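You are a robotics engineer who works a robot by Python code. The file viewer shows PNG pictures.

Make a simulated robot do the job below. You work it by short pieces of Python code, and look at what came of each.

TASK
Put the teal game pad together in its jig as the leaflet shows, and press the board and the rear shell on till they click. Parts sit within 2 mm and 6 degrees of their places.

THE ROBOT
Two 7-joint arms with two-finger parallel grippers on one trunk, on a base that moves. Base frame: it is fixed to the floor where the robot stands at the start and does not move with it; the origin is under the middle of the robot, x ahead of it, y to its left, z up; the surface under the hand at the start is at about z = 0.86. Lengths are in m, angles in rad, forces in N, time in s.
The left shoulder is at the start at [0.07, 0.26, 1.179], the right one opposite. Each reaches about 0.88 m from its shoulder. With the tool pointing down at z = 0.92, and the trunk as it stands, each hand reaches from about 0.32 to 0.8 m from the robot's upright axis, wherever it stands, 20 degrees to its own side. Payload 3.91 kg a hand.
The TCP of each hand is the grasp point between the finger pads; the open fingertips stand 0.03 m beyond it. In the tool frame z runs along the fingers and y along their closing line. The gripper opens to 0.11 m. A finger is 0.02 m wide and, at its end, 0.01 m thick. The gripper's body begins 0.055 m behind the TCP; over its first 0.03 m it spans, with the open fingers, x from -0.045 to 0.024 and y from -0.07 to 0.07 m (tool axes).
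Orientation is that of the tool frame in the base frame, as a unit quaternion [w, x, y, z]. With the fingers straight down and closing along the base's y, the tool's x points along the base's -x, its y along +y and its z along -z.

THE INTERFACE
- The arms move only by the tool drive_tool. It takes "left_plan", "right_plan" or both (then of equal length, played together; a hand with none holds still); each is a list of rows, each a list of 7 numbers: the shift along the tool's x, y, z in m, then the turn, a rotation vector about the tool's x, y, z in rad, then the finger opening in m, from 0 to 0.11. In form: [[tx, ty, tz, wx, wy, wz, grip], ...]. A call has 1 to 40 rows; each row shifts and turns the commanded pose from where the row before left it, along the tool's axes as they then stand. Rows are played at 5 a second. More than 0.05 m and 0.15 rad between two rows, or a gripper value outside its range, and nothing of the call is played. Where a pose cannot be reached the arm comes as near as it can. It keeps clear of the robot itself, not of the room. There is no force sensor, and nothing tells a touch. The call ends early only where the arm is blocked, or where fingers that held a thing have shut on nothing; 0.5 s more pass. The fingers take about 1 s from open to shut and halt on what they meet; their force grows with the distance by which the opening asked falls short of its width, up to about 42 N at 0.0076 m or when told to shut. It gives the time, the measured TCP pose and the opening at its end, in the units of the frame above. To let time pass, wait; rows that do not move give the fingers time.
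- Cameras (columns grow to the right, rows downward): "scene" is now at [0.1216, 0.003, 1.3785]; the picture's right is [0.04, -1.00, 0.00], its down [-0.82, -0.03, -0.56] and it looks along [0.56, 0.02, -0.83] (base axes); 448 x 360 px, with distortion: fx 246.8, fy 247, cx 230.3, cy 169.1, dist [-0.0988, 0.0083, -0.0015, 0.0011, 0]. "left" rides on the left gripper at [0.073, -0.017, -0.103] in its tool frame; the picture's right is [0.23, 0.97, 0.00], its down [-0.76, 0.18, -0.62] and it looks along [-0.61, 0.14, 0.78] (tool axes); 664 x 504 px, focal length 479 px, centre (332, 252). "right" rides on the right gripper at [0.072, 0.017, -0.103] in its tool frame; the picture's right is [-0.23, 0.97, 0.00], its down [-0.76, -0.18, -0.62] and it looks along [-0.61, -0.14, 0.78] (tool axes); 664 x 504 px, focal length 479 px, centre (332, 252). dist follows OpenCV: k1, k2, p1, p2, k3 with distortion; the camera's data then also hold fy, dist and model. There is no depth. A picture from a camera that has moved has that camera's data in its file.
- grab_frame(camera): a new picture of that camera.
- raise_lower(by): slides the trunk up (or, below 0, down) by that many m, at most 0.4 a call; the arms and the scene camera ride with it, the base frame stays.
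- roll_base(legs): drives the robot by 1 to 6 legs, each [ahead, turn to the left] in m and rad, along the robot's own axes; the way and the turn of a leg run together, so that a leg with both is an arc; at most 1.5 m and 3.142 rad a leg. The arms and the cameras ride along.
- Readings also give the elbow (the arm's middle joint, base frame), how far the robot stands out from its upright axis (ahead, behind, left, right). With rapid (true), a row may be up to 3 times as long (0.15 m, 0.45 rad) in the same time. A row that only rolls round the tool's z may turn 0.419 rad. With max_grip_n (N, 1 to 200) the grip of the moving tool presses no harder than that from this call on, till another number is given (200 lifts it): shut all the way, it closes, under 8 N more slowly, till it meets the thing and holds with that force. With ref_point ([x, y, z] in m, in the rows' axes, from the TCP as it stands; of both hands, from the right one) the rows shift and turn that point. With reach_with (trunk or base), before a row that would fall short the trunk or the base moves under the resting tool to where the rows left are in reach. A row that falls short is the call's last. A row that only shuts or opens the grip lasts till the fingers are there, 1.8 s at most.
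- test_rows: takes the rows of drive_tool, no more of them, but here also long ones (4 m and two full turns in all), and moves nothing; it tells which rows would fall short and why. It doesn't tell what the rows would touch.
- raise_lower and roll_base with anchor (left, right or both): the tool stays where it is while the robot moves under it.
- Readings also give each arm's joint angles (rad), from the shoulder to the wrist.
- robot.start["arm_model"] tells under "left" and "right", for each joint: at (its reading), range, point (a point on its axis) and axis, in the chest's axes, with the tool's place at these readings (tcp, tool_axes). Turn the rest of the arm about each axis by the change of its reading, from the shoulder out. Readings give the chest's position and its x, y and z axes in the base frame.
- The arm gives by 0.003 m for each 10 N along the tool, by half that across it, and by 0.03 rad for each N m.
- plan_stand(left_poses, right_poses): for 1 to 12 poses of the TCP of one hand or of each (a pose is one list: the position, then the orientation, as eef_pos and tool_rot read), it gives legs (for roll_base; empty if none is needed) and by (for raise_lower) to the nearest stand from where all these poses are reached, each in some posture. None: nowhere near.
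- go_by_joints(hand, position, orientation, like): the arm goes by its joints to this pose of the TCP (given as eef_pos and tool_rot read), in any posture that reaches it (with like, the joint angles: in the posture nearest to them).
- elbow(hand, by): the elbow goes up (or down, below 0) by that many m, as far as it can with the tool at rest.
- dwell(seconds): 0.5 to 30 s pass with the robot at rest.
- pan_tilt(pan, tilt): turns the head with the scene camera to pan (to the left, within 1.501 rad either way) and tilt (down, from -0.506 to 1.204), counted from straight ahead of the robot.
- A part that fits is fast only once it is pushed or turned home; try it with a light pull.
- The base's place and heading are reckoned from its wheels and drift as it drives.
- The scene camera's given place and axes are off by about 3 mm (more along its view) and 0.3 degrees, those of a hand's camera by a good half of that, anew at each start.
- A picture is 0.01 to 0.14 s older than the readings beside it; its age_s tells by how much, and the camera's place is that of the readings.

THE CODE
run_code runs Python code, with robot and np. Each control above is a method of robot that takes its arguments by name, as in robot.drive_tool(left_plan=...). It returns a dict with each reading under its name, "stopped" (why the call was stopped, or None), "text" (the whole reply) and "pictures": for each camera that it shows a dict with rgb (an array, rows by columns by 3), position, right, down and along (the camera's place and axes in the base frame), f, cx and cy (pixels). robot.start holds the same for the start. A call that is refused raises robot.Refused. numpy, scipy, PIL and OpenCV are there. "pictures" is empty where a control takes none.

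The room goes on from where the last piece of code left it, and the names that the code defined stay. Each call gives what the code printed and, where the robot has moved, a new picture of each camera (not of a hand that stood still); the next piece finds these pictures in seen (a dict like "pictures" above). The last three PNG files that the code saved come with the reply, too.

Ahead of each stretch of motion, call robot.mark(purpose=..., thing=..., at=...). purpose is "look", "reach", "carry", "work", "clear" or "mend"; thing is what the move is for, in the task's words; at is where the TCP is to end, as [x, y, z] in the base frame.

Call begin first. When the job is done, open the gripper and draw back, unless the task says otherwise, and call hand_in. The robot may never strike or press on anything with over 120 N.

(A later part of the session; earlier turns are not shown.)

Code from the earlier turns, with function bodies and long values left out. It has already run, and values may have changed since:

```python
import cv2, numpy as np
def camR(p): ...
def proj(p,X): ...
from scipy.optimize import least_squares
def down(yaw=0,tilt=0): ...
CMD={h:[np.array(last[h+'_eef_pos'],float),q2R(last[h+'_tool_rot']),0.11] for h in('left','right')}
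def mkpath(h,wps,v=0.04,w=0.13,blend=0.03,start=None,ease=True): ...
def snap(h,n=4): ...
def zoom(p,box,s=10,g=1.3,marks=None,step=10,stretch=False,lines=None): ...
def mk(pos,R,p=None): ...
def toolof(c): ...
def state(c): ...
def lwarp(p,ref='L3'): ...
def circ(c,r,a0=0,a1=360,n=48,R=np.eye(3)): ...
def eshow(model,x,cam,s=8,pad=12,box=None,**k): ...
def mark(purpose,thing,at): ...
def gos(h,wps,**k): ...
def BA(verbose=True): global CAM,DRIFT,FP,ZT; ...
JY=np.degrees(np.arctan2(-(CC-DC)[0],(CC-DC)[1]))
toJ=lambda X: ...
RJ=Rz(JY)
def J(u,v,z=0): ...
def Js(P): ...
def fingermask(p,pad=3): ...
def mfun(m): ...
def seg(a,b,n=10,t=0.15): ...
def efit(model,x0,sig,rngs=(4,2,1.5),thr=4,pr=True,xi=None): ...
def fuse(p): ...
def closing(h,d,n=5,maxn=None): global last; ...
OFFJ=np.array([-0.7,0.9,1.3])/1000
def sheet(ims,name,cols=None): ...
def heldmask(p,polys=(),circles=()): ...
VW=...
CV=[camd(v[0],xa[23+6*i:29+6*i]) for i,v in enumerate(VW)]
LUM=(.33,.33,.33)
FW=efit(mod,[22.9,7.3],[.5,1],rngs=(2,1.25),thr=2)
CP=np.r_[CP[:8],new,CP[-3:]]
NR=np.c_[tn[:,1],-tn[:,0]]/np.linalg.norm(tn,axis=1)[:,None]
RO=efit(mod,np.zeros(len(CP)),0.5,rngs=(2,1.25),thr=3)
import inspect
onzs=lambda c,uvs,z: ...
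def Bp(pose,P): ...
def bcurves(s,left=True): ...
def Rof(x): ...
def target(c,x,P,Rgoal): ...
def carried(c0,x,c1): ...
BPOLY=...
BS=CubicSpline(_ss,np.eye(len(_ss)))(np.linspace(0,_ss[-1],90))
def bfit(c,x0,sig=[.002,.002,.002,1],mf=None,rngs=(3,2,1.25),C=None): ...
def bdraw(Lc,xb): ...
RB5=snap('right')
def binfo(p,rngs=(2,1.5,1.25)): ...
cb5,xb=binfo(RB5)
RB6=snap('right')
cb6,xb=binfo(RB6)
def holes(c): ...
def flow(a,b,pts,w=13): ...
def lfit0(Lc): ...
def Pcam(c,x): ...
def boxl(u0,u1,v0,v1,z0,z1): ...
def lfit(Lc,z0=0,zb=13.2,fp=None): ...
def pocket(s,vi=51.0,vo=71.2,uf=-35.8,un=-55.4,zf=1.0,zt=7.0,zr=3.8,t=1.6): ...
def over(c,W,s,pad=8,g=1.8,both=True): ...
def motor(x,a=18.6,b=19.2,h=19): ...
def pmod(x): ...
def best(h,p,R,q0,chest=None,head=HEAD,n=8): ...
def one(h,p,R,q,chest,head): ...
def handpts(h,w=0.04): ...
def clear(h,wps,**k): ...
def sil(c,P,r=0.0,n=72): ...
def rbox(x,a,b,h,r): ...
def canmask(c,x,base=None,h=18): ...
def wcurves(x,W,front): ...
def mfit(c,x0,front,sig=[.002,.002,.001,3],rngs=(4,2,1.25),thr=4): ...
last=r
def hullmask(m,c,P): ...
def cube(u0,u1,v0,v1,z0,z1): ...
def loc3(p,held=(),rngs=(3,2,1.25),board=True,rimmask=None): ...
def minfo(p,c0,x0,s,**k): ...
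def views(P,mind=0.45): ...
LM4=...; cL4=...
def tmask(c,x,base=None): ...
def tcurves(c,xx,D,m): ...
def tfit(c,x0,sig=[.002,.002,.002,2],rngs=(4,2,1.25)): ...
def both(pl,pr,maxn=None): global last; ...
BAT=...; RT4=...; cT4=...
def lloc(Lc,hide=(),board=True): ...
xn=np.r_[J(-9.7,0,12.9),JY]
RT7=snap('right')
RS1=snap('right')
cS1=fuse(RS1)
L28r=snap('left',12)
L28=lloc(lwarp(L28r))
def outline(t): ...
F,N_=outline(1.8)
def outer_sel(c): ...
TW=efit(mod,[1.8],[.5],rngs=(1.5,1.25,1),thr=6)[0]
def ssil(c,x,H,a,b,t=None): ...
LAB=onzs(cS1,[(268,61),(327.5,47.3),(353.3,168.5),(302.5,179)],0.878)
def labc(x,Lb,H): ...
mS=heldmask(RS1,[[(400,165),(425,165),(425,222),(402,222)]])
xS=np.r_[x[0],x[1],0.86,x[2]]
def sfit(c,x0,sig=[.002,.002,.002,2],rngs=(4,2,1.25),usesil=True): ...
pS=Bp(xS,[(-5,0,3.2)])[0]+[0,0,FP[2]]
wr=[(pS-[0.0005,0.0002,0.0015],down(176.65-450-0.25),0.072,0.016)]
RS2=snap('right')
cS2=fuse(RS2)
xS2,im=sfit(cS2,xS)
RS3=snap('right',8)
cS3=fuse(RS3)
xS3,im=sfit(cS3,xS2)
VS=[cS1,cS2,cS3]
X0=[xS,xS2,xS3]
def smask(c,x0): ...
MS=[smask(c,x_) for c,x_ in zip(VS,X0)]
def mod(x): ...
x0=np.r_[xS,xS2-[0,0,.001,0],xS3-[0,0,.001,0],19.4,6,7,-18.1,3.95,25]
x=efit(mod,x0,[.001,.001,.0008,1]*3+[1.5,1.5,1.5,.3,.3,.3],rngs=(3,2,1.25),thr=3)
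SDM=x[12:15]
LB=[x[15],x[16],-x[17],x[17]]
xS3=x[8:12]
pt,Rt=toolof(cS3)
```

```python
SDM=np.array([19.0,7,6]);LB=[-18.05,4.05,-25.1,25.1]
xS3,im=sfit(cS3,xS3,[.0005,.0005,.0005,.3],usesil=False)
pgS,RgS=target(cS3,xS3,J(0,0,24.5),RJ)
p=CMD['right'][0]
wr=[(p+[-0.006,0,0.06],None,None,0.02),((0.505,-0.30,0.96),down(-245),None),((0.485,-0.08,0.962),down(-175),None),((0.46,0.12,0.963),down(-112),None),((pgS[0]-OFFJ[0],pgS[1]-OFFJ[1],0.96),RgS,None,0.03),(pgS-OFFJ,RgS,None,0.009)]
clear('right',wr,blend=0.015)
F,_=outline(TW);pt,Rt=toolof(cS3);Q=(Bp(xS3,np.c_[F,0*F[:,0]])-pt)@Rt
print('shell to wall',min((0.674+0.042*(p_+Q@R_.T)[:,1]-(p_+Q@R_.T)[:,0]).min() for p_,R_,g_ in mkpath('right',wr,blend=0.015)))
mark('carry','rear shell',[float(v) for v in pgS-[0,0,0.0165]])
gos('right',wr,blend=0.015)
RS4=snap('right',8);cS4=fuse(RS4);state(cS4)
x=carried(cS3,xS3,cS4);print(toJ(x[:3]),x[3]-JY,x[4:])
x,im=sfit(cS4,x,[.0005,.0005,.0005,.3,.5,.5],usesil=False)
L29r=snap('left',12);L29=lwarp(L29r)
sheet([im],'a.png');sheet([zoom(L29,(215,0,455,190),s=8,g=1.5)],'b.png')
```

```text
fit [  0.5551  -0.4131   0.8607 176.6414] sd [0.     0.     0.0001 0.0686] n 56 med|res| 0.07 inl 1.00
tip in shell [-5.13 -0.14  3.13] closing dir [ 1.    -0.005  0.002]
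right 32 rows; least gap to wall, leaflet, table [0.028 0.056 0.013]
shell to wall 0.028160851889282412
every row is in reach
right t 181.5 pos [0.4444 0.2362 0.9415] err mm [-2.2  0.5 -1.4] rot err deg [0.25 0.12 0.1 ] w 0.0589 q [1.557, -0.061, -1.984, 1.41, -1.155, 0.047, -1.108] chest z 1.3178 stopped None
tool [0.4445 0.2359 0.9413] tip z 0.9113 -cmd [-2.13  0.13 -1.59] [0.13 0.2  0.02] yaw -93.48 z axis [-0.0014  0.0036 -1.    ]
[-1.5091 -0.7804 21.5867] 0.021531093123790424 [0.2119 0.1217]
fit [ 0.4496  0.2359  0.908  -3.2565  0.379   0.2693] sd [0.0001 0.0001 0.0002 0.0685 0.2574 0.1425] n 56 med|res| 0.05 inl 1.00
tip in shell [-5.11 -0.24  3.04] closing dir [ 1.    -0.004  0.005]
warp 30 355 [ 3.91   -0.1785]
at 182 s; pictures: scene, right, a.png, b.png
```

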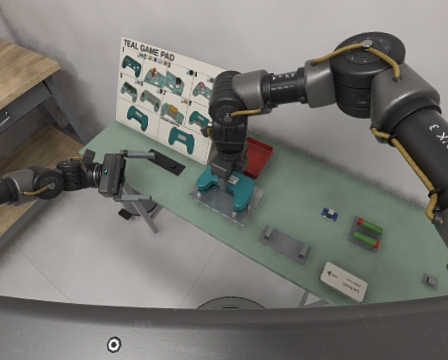

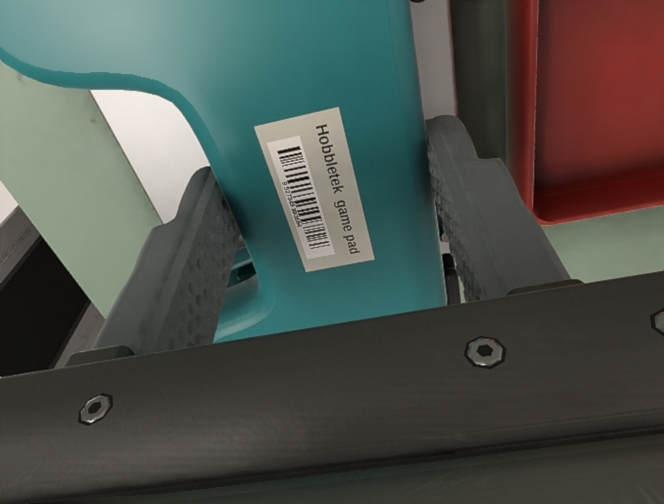

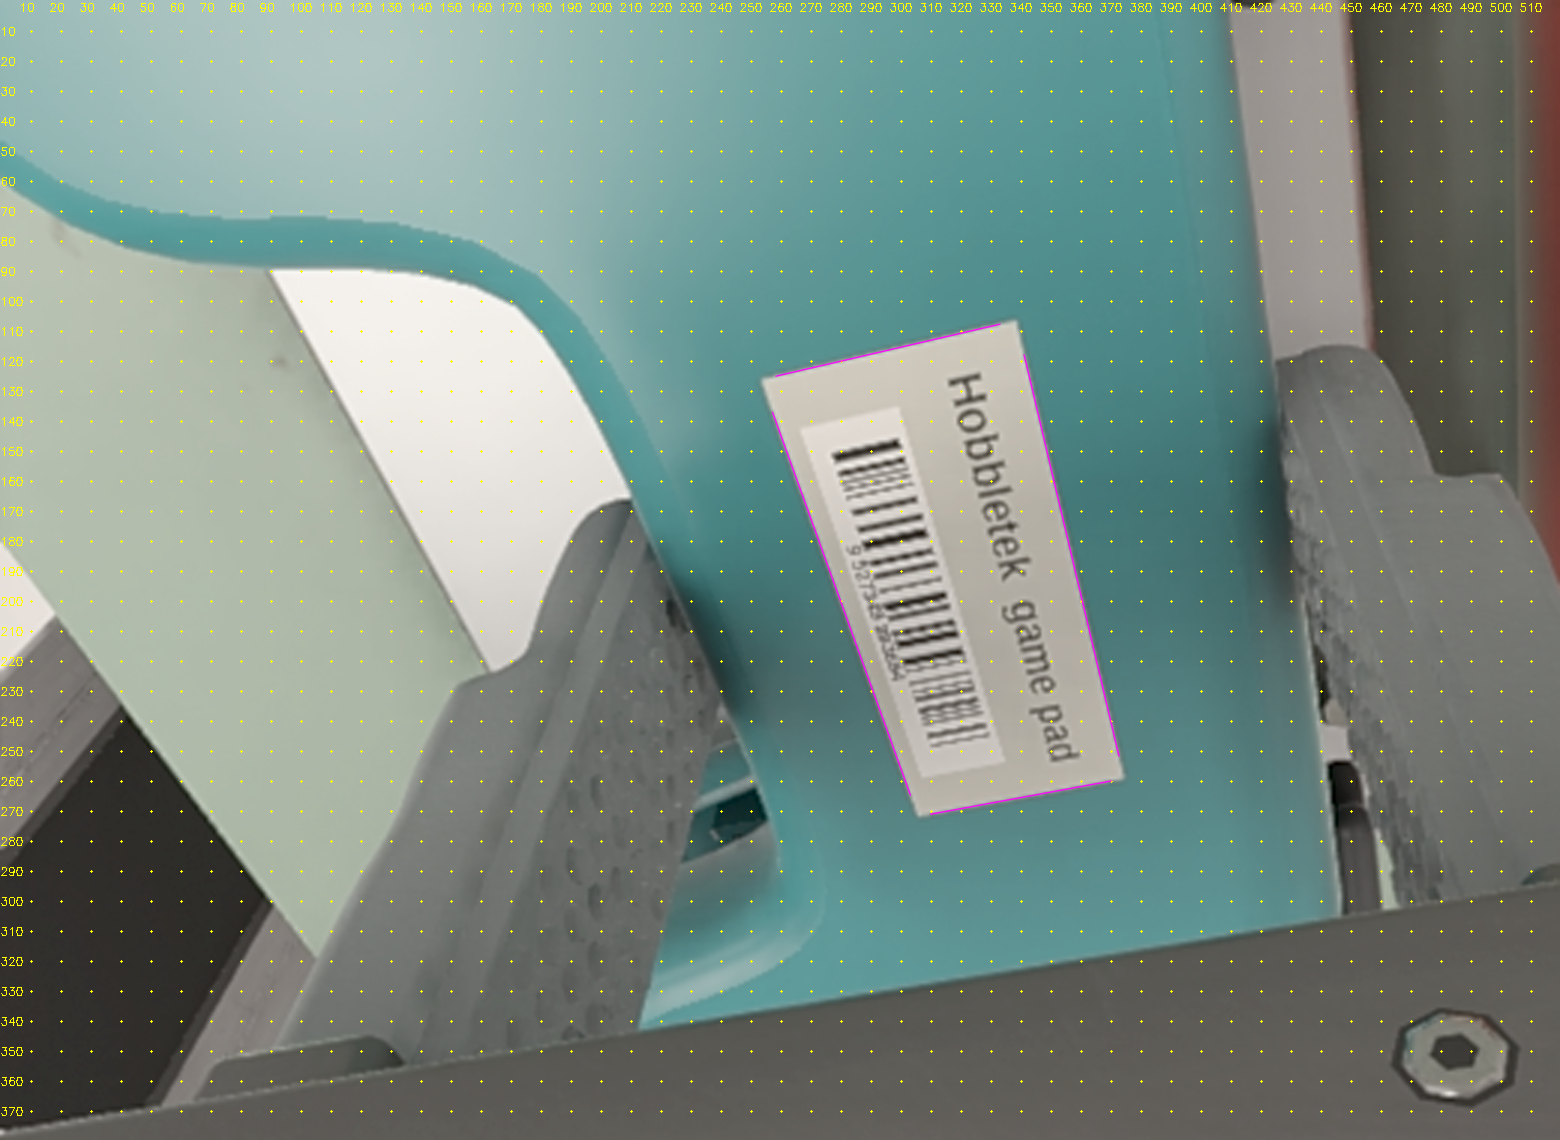

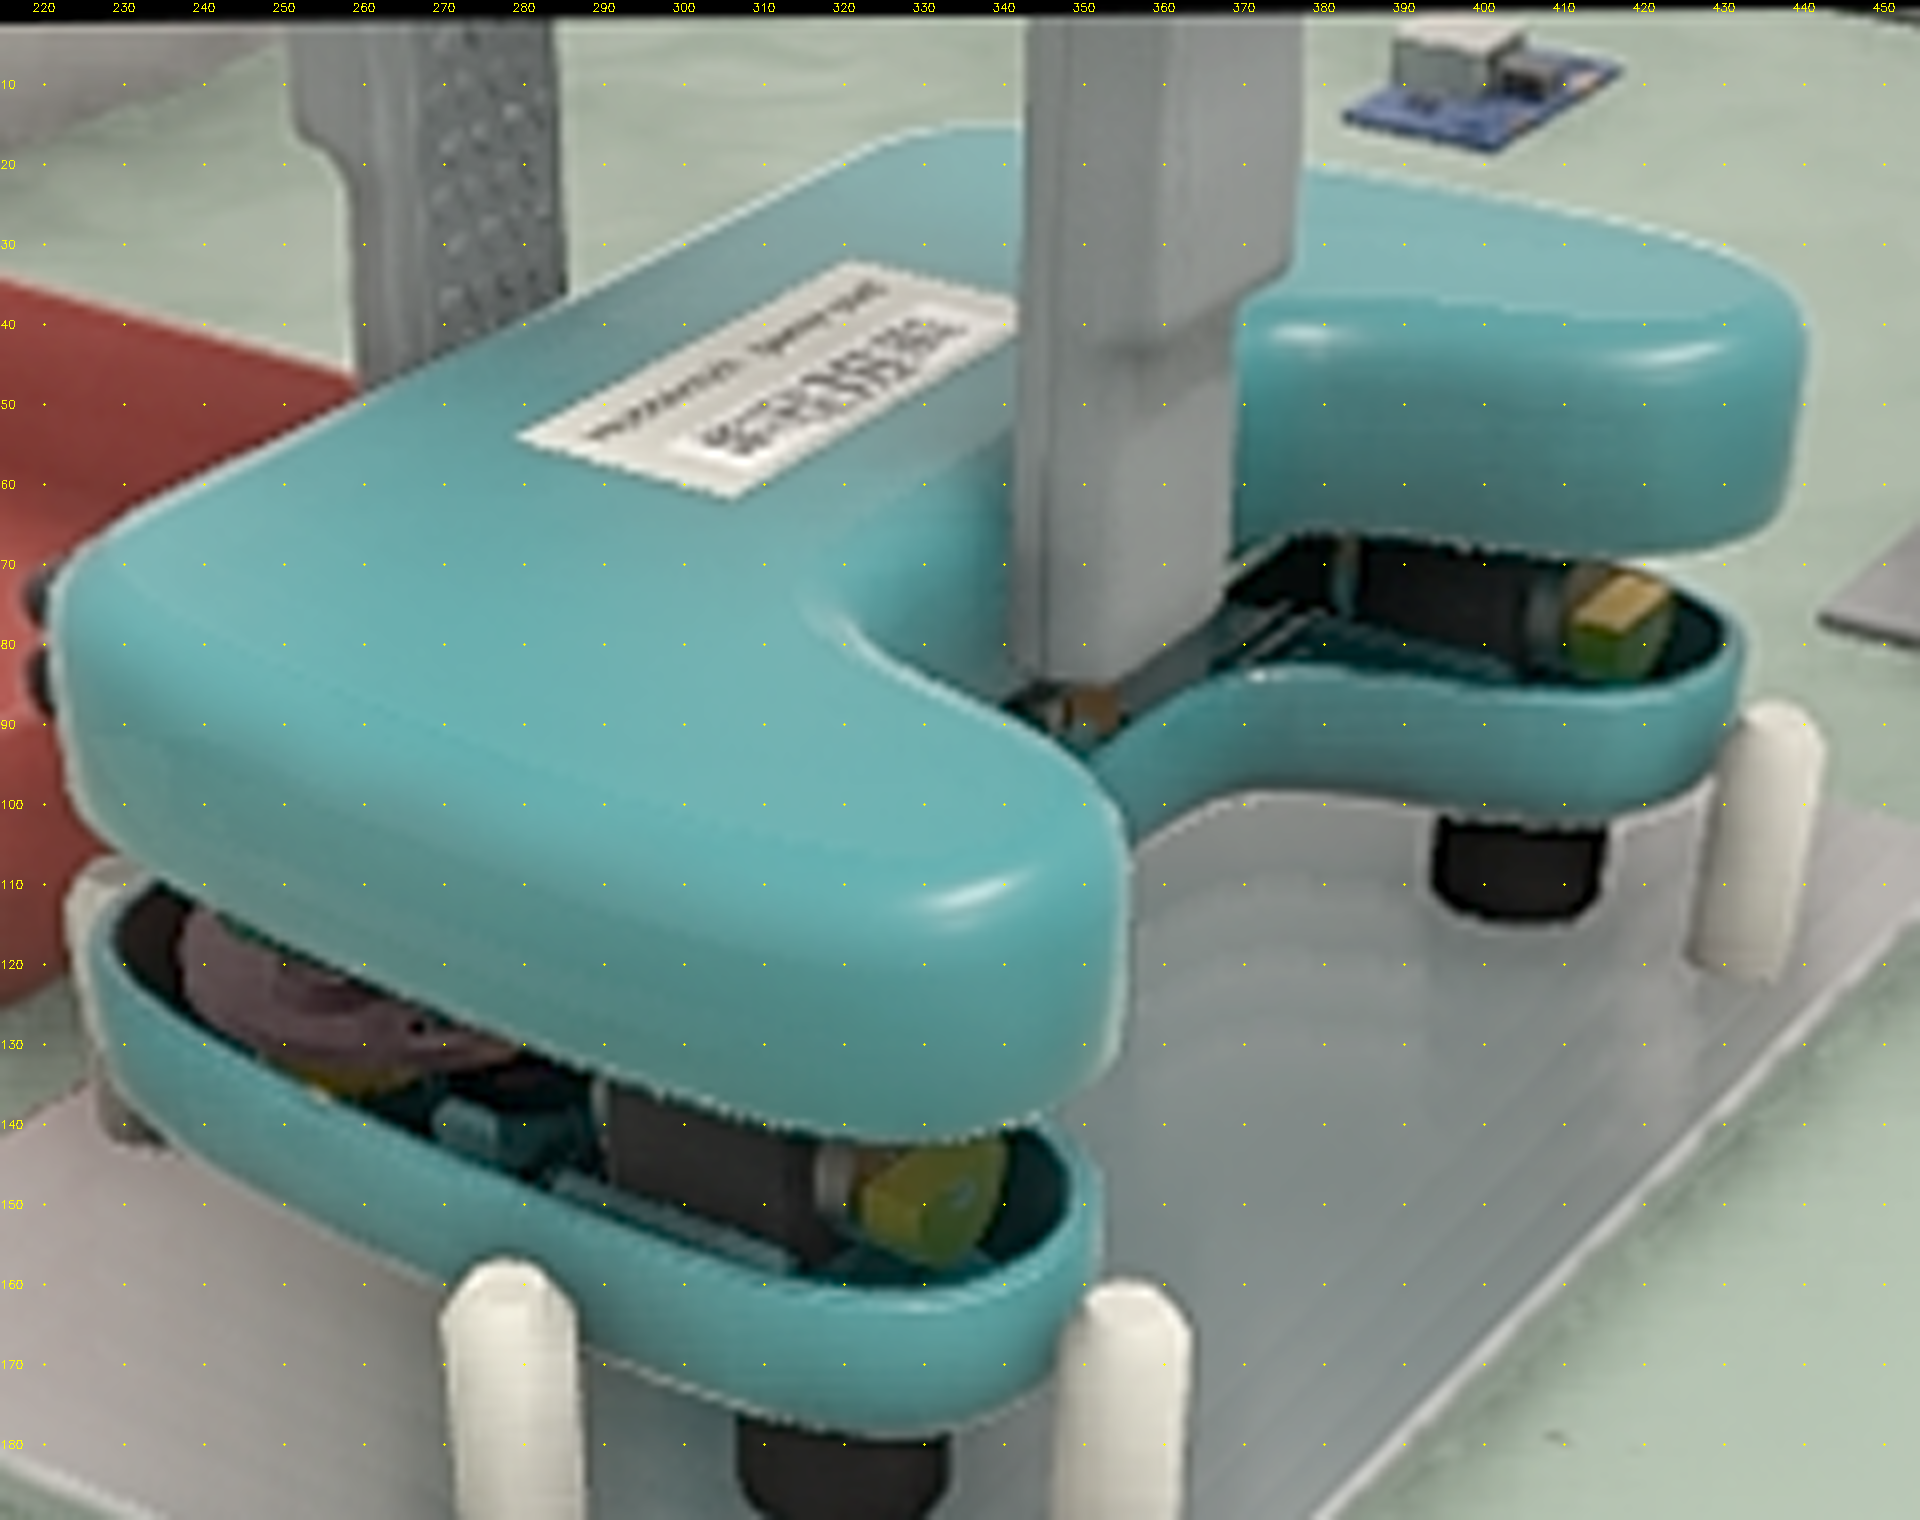

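```python
cT7=loc3(RT7,[Bp(xn,q) for q in BAT])
_keep=last;last=dict(last);last['right_eef_pos']=[0.55,-0.41,0.95]
def camfit(c0,cur,sig,rngs,ctr=None,thr=3):
    ctr=J(-20,0,8) if ctr is None else ctr
    def cam(x): Rr=cv2.Rodrigues(x[3:6])[0];return mk(ctr+Rr@(c0['position']-ctr)+x[:3],Rr@camR(c0),c0)
    def mod(x): c=cam(x);return [(c,a,o) for a,o in cur]
    x=efit(mod,np.zeros(6),sig,rngs=rngs,thr=thr);return cam(x)
def rawcam(Lw,praw):
    """pose of the raw picture, from the located warped one"""
    P=Js([(u,v,z) for u in(-70,20) for v in(-75,0,75) for z in(0,15)]);uv=cv2.perspectiveTransform(proj(Lw,P)[None],np.linalg.inv(Lw['H']))[0];c0=fuse(praw)
    cam=lambda x:mk(c0['position']+x[:3],cv2.Rodrigues(x[3:])[0]@camR(c0),c0)
    s=least_squares(lambda x:np.r_[(proj(cam(x),P)-uv).ravel()/.5,x[:3]/.001,x[3:]/.004],np.zeros(6));print('raw',s.x,np.abs(s.fun[:24]).max()*.5);return cam(s.x)
l28=lloc(rawcam(L28,L28r));last=_keep
print([toJ(q).round(1) for q in onzs(cT7,[(560,30),(550,200),(150,60),(205,175)],J(0,0,-22)[2])],[toJ(q).round(1) for q in onzs(l28,[(341,233),(465,105),(182,163)],J(0,0,-22)[2])])
print([toJ(q).round(1) for q in onzs(cS4,[(92,92),(162,220),(448,5),(456,110)],J(0,0,-22)[2])])
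sheet([zoom(RT7,(120,0,600,330),s=2,g=1.3,step=20),zoom(RS4,(420,0,480,130),s=6,g=1.5),zoom(RS4,(80,80,140,180),s=6,g=1.0)],'a.png')
sheet([zoom(RS4,(205,225,285,345),s=10,g=1.8)],'b.png')
```

```text
fit [ 0.0004 -0.     -0.0006 -0.0018 -0.0012 -0.0033] sd [0.     0.0001 0.0001 0.0008 0.0014 0.0005] n 106 med|res| 0.13 inl 0.98
tool [0.4419 0.2365 0.9327] tip z 0.9027 -cmd [-0.82  0.26  1.54] [-0.07 -0.26 -0.29] yaw 86.18 z axis [ 0.0114 -0.0017 -0.9999]
raw [ 0.0001  0.0003  0.0009  0.0007 -0.0007 -0.0006] 0.21654788760406518
fit [-0.0003  0.0005  0.0003  0.0014  0.0015 -0.0006] sd [0.0002 0.0002 0.0001 0.0008 0.0011 0.0011] n 136 med|res| 0.11 inl 0.99
[array([-90., -13., -22.]), array([-89.3,  54.3, -22. ]), array([ 45.5, -35.8, -22. ]), array([ 45. ,  10.3, -22. ])] [array([-89.9,  95.3, -22. ]), array([-89.7, -98.2, -22. ]), array([ 42.5,  95.3, -22. ])]
[array([-90.9,  26.7, -22. ]), array([-91.3, -32.9, -22. ]), array([ 41.3,  25.7, -22. ]), array([ 41.2, -11.7, -22. ])]
at 182 s; pictures: a.png, b.png
```

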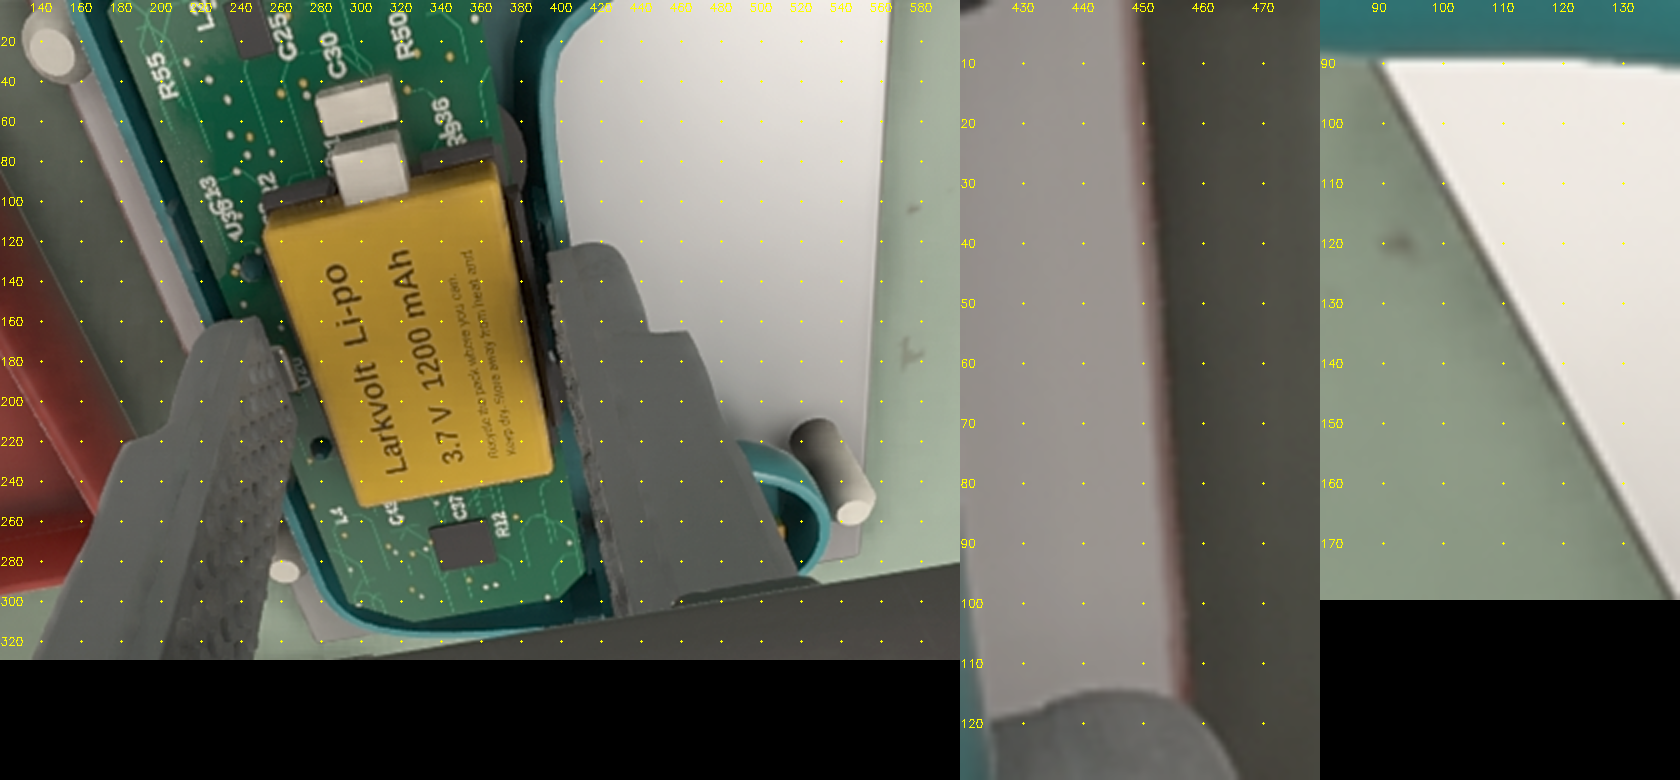

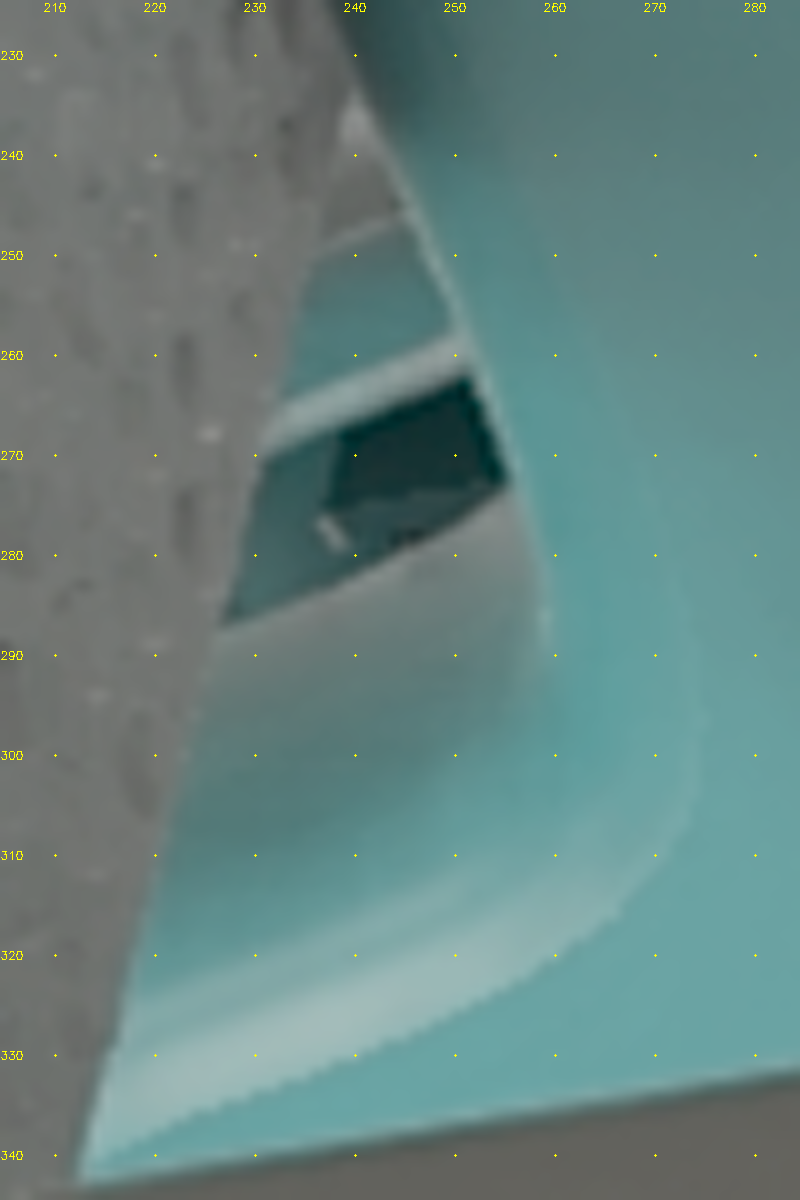

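```python
def plate(x): 
    un,uf,k=x;return [(Js([(un+k*v,v,-22) for v in np.linspace(-45,45,30)]),dict(chan=LUM)),(Js([(uf+k*v,v,-22) for v in np.linspace(-40,40,30)]),dict(chan=LUM))]
mp=heldmask(RT7)
PLT=efit(lambda x:[(cT7,a,dict(o,mask=mp)) for a,o in plate(x)],[-89.6,42.3,0.005],[1,1,.01],rngs=(3,2,1.25),thr=5)
FO,NO=outline(TW);FI,NI=outline(0)
def jfit(pr,pl,xs0=None,H0=19.0,gap=True,rngs=(3,2,1.25,1),Hs=0.6):
    c0=fuse(pr);l0=dict(l28);l0['rgb']=pl['rgb']
    xs=carried(cS3,xS3,c0)
    s0=np.r_[toJ(xs[:3]),xs[3]-JY,xs[4:]];si=s0 if xs0 is None else np.array(xs0,float)
    ctr=J(-10,0,15)
    def cam(c,x): Rr=cv2.Rodrigues(x[3:6])[0];return mk(ctr+Rr@(c['position']-ctr)+RJ@x[:3]/1000,Rr@camR(c),c)
    pose=lambda s:np.r_[J(*s[:3]),s[3]+JY,s[4:6]]
    xi=pose(si)
    # masks
    fr=fingermask(pr,1);fl=np.zeros((504,664),np.uint8)
    for u0,u1 in((23.5,39),(-48,-33.5)): hullmask(fl,l0,Bp(xi,cube(u0,u1,-11.5,11.5,2,70)))
    for s in(1,-1):
        hullmask(fl,l0,Bp(xi,cube(25,31,s*38,s*63,0,15)))
        for u,v in((-39.2,83.5),(-80.2,59.7))[:2 if s>0 else 0]: hullmask(fl,l0,Js(np.r_[circ((u,v,5.5),3.3),circ((u,v,1),5.3),circ((u,v,-20),5.3)]))
    ml=mfun(fl);mr=mfun(fr)
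    cj=toJ(l0['position']);face=((cj[:2]-FO)*NO).sum(1)/np.linalg.norm(cj[:2]-FO,axis=1)
    vis=(face>0.12)&~((FO[:,1]>-2)&(FO[:,1]<45)&(FO[:,0]<0))
    def runs(sel):
        i=np.where(sel)[0];return [r for r in np.split(i,np.where(np.diff(i)>1)[0]+1) if len(r)>2]
    RV=runs(vis);hr=runs((FO[:,1]<-30)&(FO[:,1]>-50)&(FO[:,0]<-40.5)&(FO[:,0]>-58))[0]
    dense=lambda P,n:np.array([np.interp(np.linspace(0,len(P)-1,n),np.arange(len(P)),P[:,k]) for k in range(P.shape[1])]).T
    ext=[i for i in range(len(FO)-1) if face[i]*face[i+1]<0 and (FO[i,0]<-60 or (FO[i,0]>0 and FO[i,1]>0))]
    z3=lambda F,z:np.c_[F,np.full(len(F),z)]
    def mod(x):
        xs=pose(x[:6]);c=cam(c0,x[6:12]);l=cam(l0,x[12:18]);H=x[18]
        C=[(c,e) for e in labc(xs,LB,H)]+[(c,a,dict(o,mask=lambda uv:mr(uv)&((uv[:,1]>95+(22-si[2])*0)|(uv[:,0]>400)))) for a,o in plate(PLT+[x[19],x[19],0])]
        C+=[(l,e,dict(mask=ml)) for e in labc(xs,LB,H)]
        if gap:
            C+=[(c,Bp(xs,z3(dense(FO[hr],14),0)),dict(mask=mr)),(c,Js(z3(dense(FI[hr],14),7.97)),dict(mask=lambda uv:mr(uv)&(uv[:,0]<250)&(si[2]>12),chan=LUM,sign=-1))]
            for r in RV:
                C+=[(l,Bp(xs,z3(FO[r],0)),dict(mask=ml,chan=LUM,sign=1)),(l,Js(z3(FI[r],7.97)),dict(mask=ml,chan=LUM,sign=-1))]
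        for i in ext:
            C+=[(l,Bp(xs,[(*FO[i],z) for z in np.linspace(2,11,8)]),dict(mask=ml,chan=(1,0,-1)))]
            if FO[i,0]<0: C+=[(l,Js([(*FO[i],z) for z in np.linspace(7,3.5,5)]),dict(mask=ml,chan=(1,0,-1)))]
        return C
    x0=np.r_[s0,np.zeros(12),H0,0];xi_=np.r_[si,(si-s0)[:3],np.zeros(9),H0,0]
    x=efit(mod,x0,[2,2,2,1,.3,.3]+[.8,.8,.8,.0015,.0015,.005]+[.3,.3,.3,.001,.001,.001]+[Hs,.15],rngs=rngs,thr=3,xi=xi_,pr=False)
    print('rear shell in J (u,v,z-8, yaw, pitch, roll)',(x[:6]-[0,0,7.97,0,0,0]).round(2),'H %.2f'%x[18],'\n right cam',x[6:9].round(2),np.degrees(x[9:12]).round(2),'left cam',x[12:15].round(2),np.degrees(x[15:18]).round(2),'plate %.2f'%x[19])
    state(cam(c0,x[6:12]))
    return x,eshow(mod,x,c0,box=(60,0,500,350),s=4,g=1.5),eshow(mod,x,l0,box=(215,10,455,190),s=8,g=1.4)
x,i1,i2=jfit(RS4,L29r,[-0.5,-0.8,21.6,0,0.2,0.1],rngs=(4,3,2,1.25,1))
sheet([i1],'a.png');sheet([i2],'b.png')
```

```text
fit [-89.6     41.8703   0.0102] sd [1.     0.0605 0.0025] n 17 med|res| 0.07 inl 1.00
rear shell in J (u,v,z-8, yaw, pitch, roll) [-0.4  -1.54 12.85 -0.16  0.27  0.08] H 19.40 
 right cam [ 1.14 -0.97 -0.72] [-0.17 -0.17 -0.18] left cam [ 0.28 -0.19 -0.23] [0.01 0.05 0.01] plate 0.07
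tool [0.4455 0.2349 0.9406] tip z 0.9106 -cmd [-1.17 -0.8  -2.3 ] [-0.04  0.04 -0.16] yaw -93.67 z axis [ 0.0015  0.0006 -1.    ]
at 182 s; pictures: a.png, b.png
```

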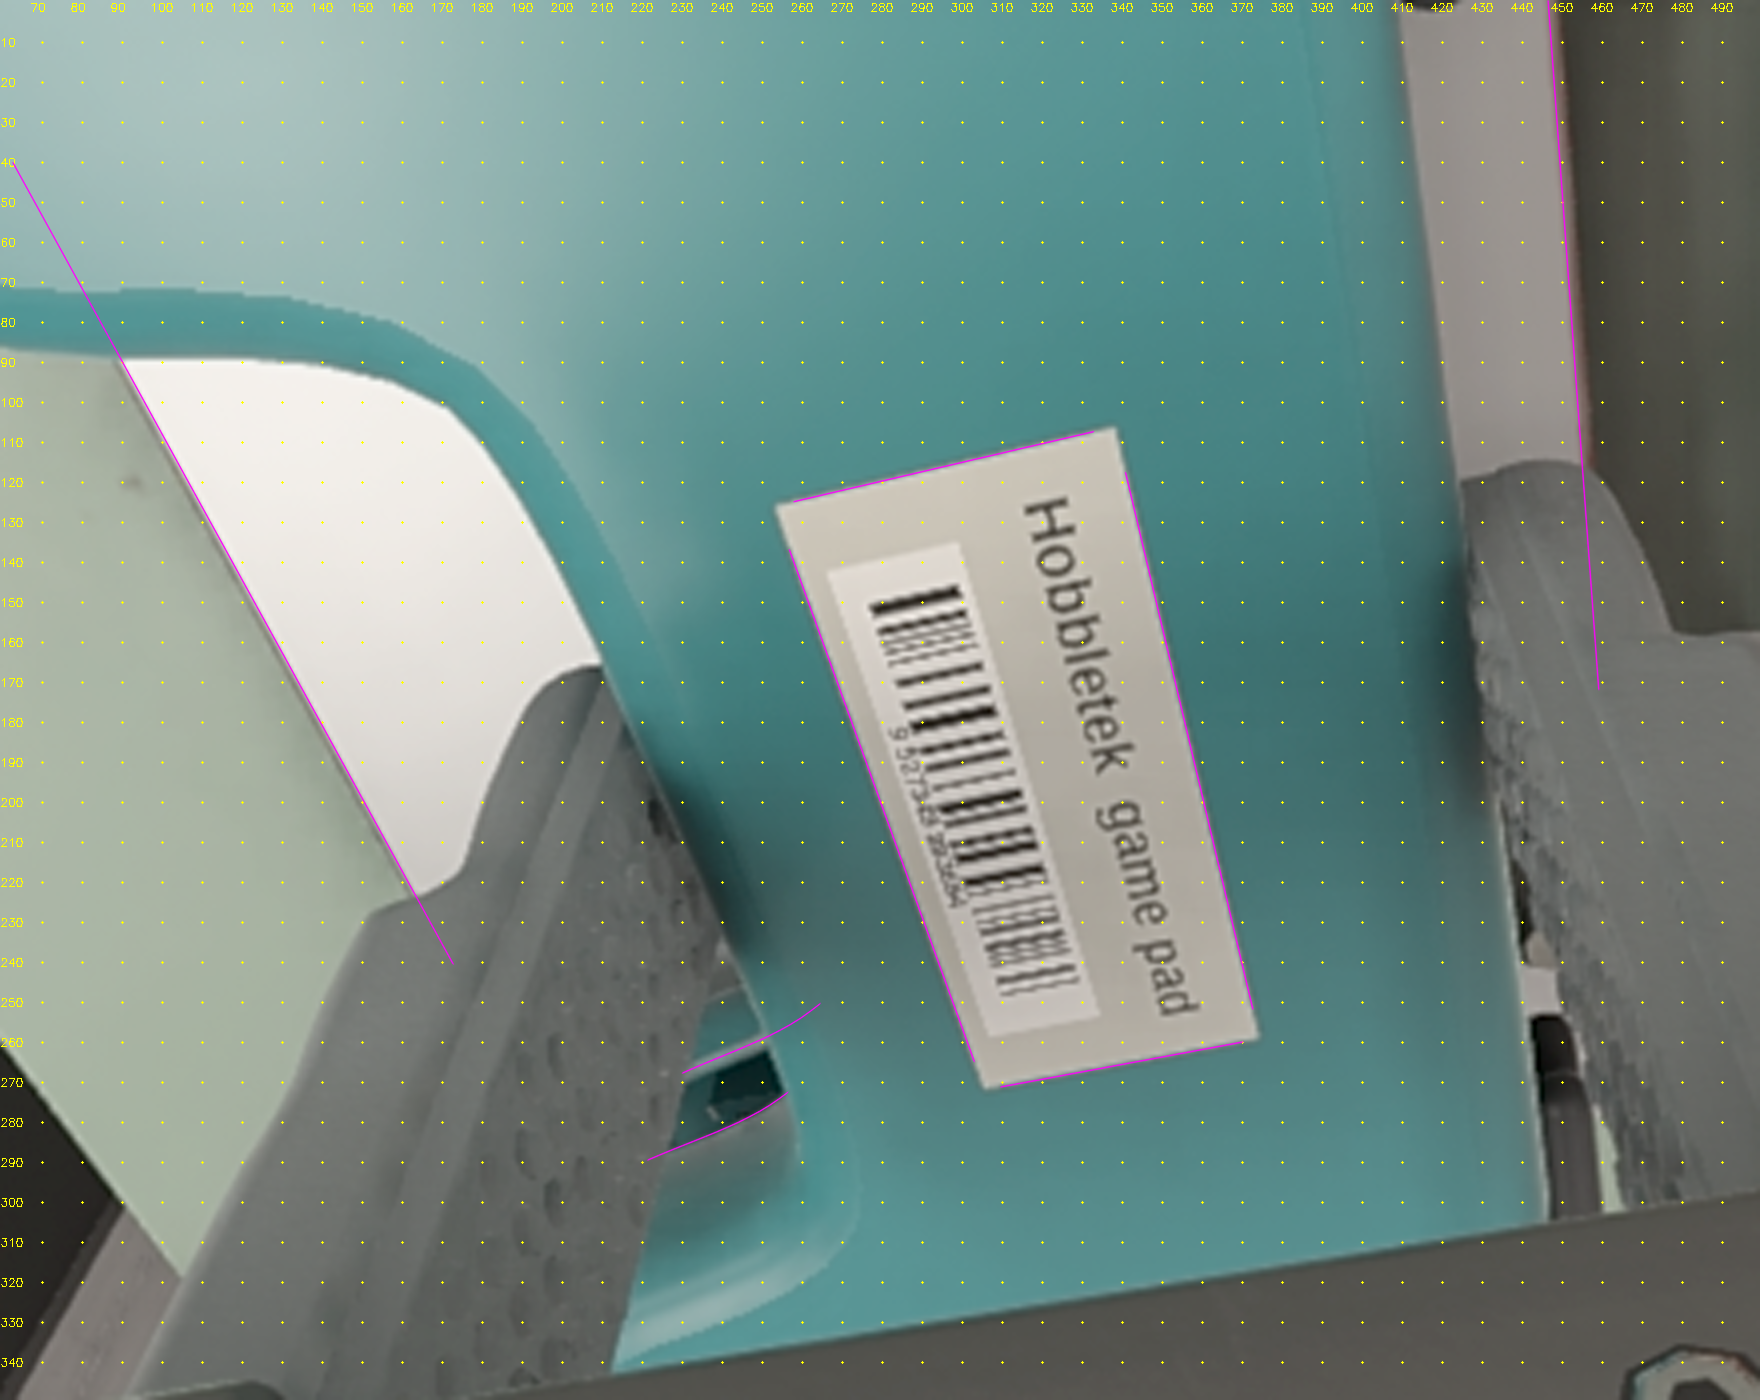

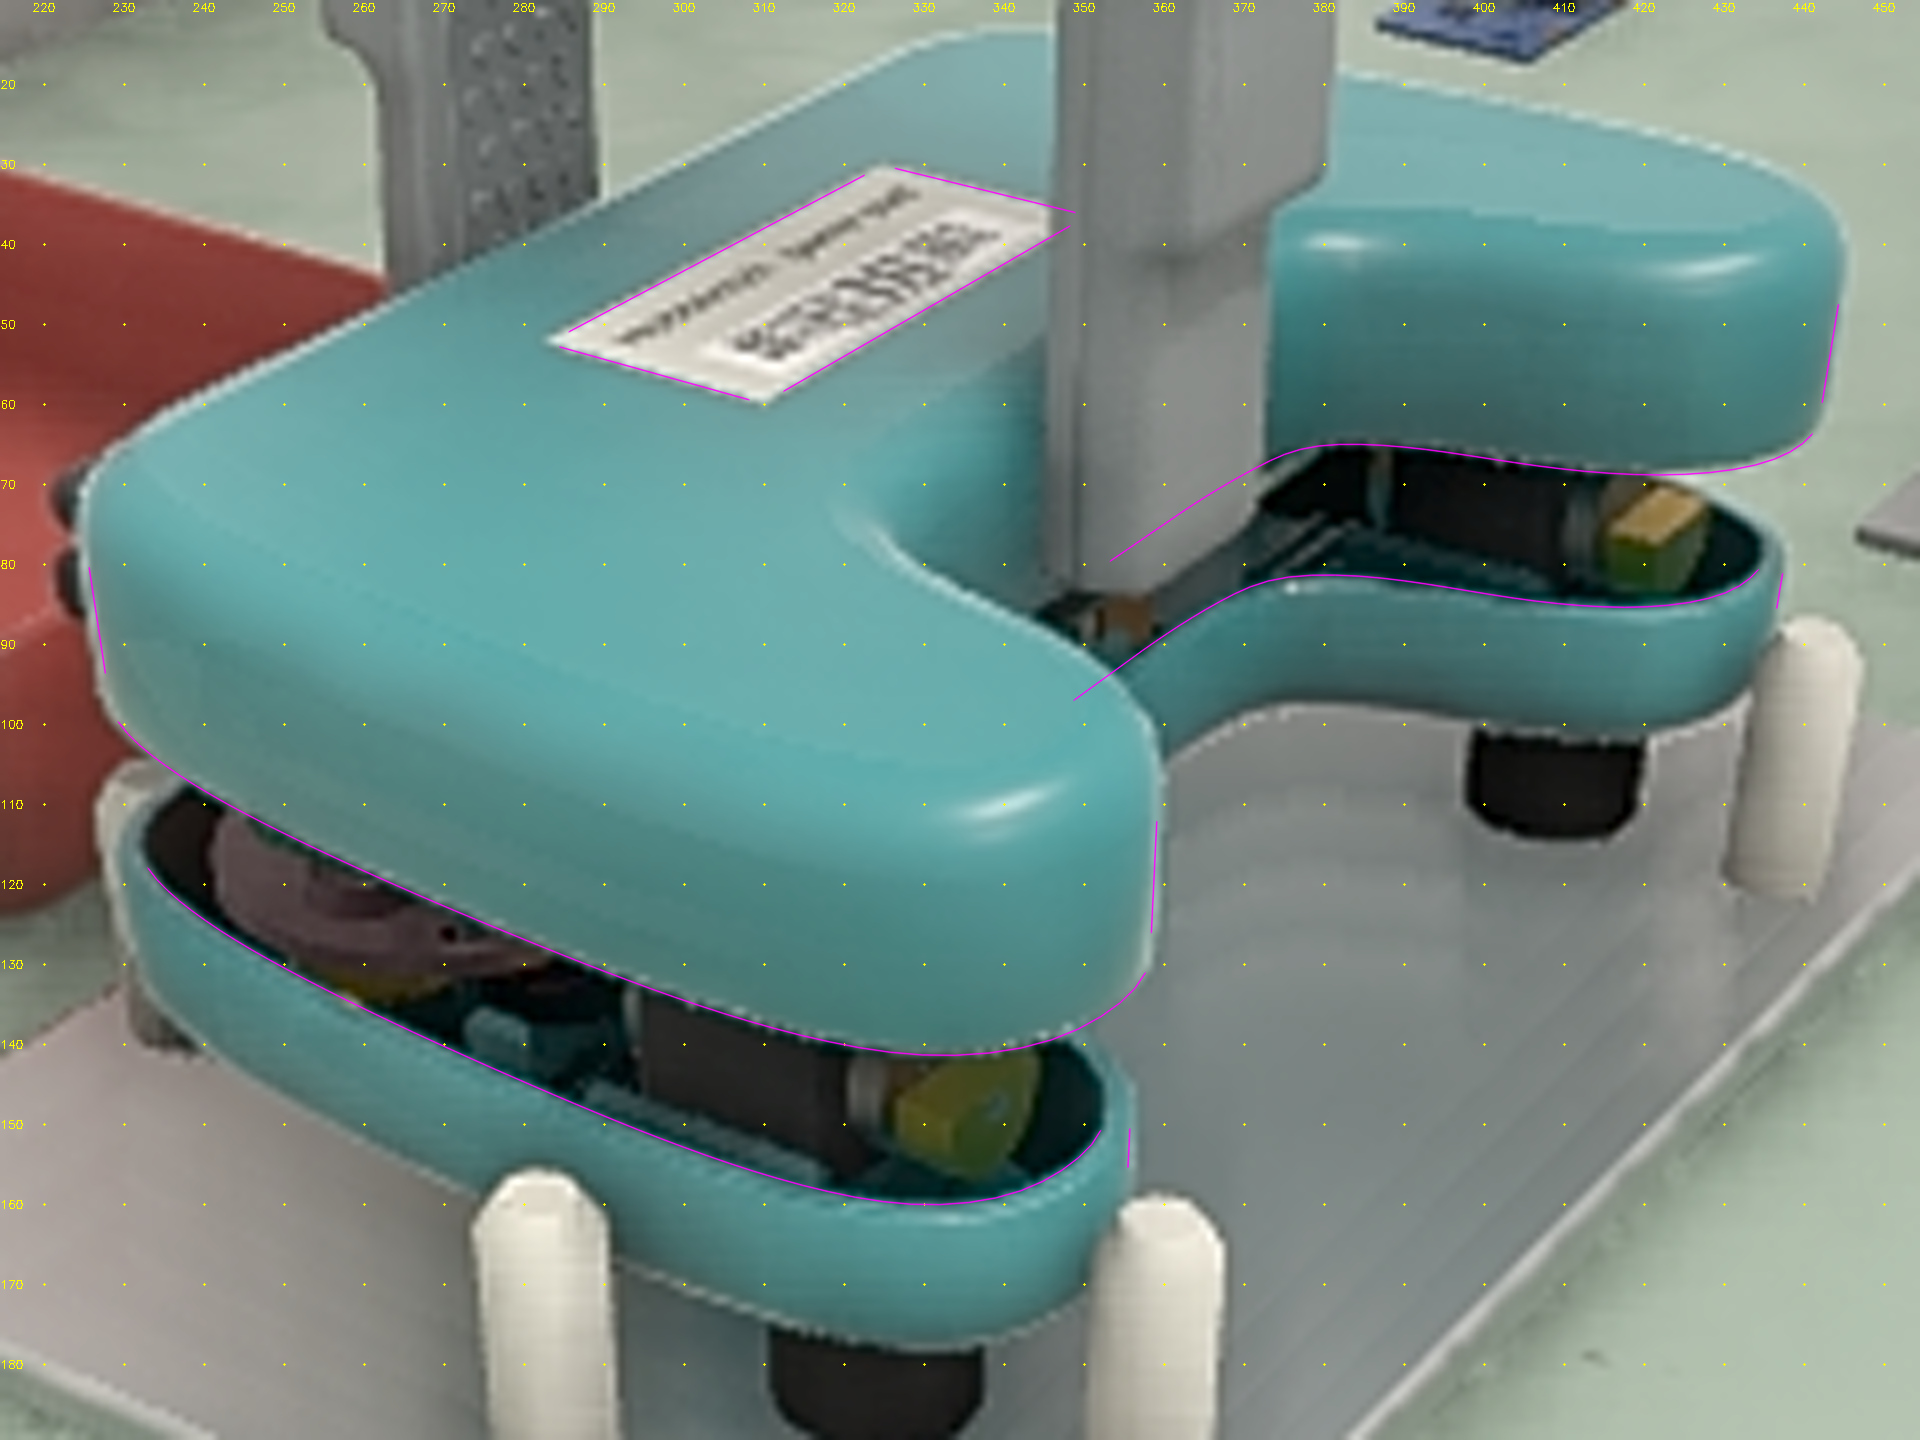

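```python
print(proj(cT7,plate(PLT)[0][0][::6]))
PLT=efit(lambda x:[(cT7,a,dict(o,mask=mp if i else None)) for i,(a,o) in enumerate(plate(x))],[-90.4,42.0,0.008],[1,1,.01],rngs=(5,3,2,1.25),thr=5)
src=inspect.getsource(jfit).replace("(si[2]>12),chan=LUM,sign=-1)","(si[2]>12),chan=LUM,sign=SG)")
exec(src);SG=1
x,i1,i2=jfit(RS4,L29r,[-0.8,-0.9,21,0,0.2,0.1],H0=19.3,rngs=(3,2,1.25,1))
sheet([i1],'a.png');sheet([i2],'b.png')
```

```text
[[565.776  -85.8919]
 [561.654  -14.5856]
 [558.1137  46.6571]
 [555.0402  99.8262]
 [552.3468 146.4195]]
fit [-90.8571  41.7508   0.0046] sd [0.0263 0.0516 0.0012] n 39 med|res| 0.09 inl 0.97
rear shell in J (u,v,z-8, yaw, pitch, roll) [-0.96 -0.44 13.65 -0.09  0.18  0.11] H 19.32 
 right cam [0.59 0.38 0.41] [ 0.01 -0.07 -0.11] left cam [0.05 0.22 0.13] [0.01 0.02 0.  ] plate -0.10
tool [0.4451 0.2362 0.9417] tip z 0.9117 -cmd [-1.58  0.46 -1.18] [ 0.14  0.13 -0.09] yaw -93.59 z axis [-0.0001  0.0037 -1.    ]
at 182 s; pictures: a.png, b.png
```

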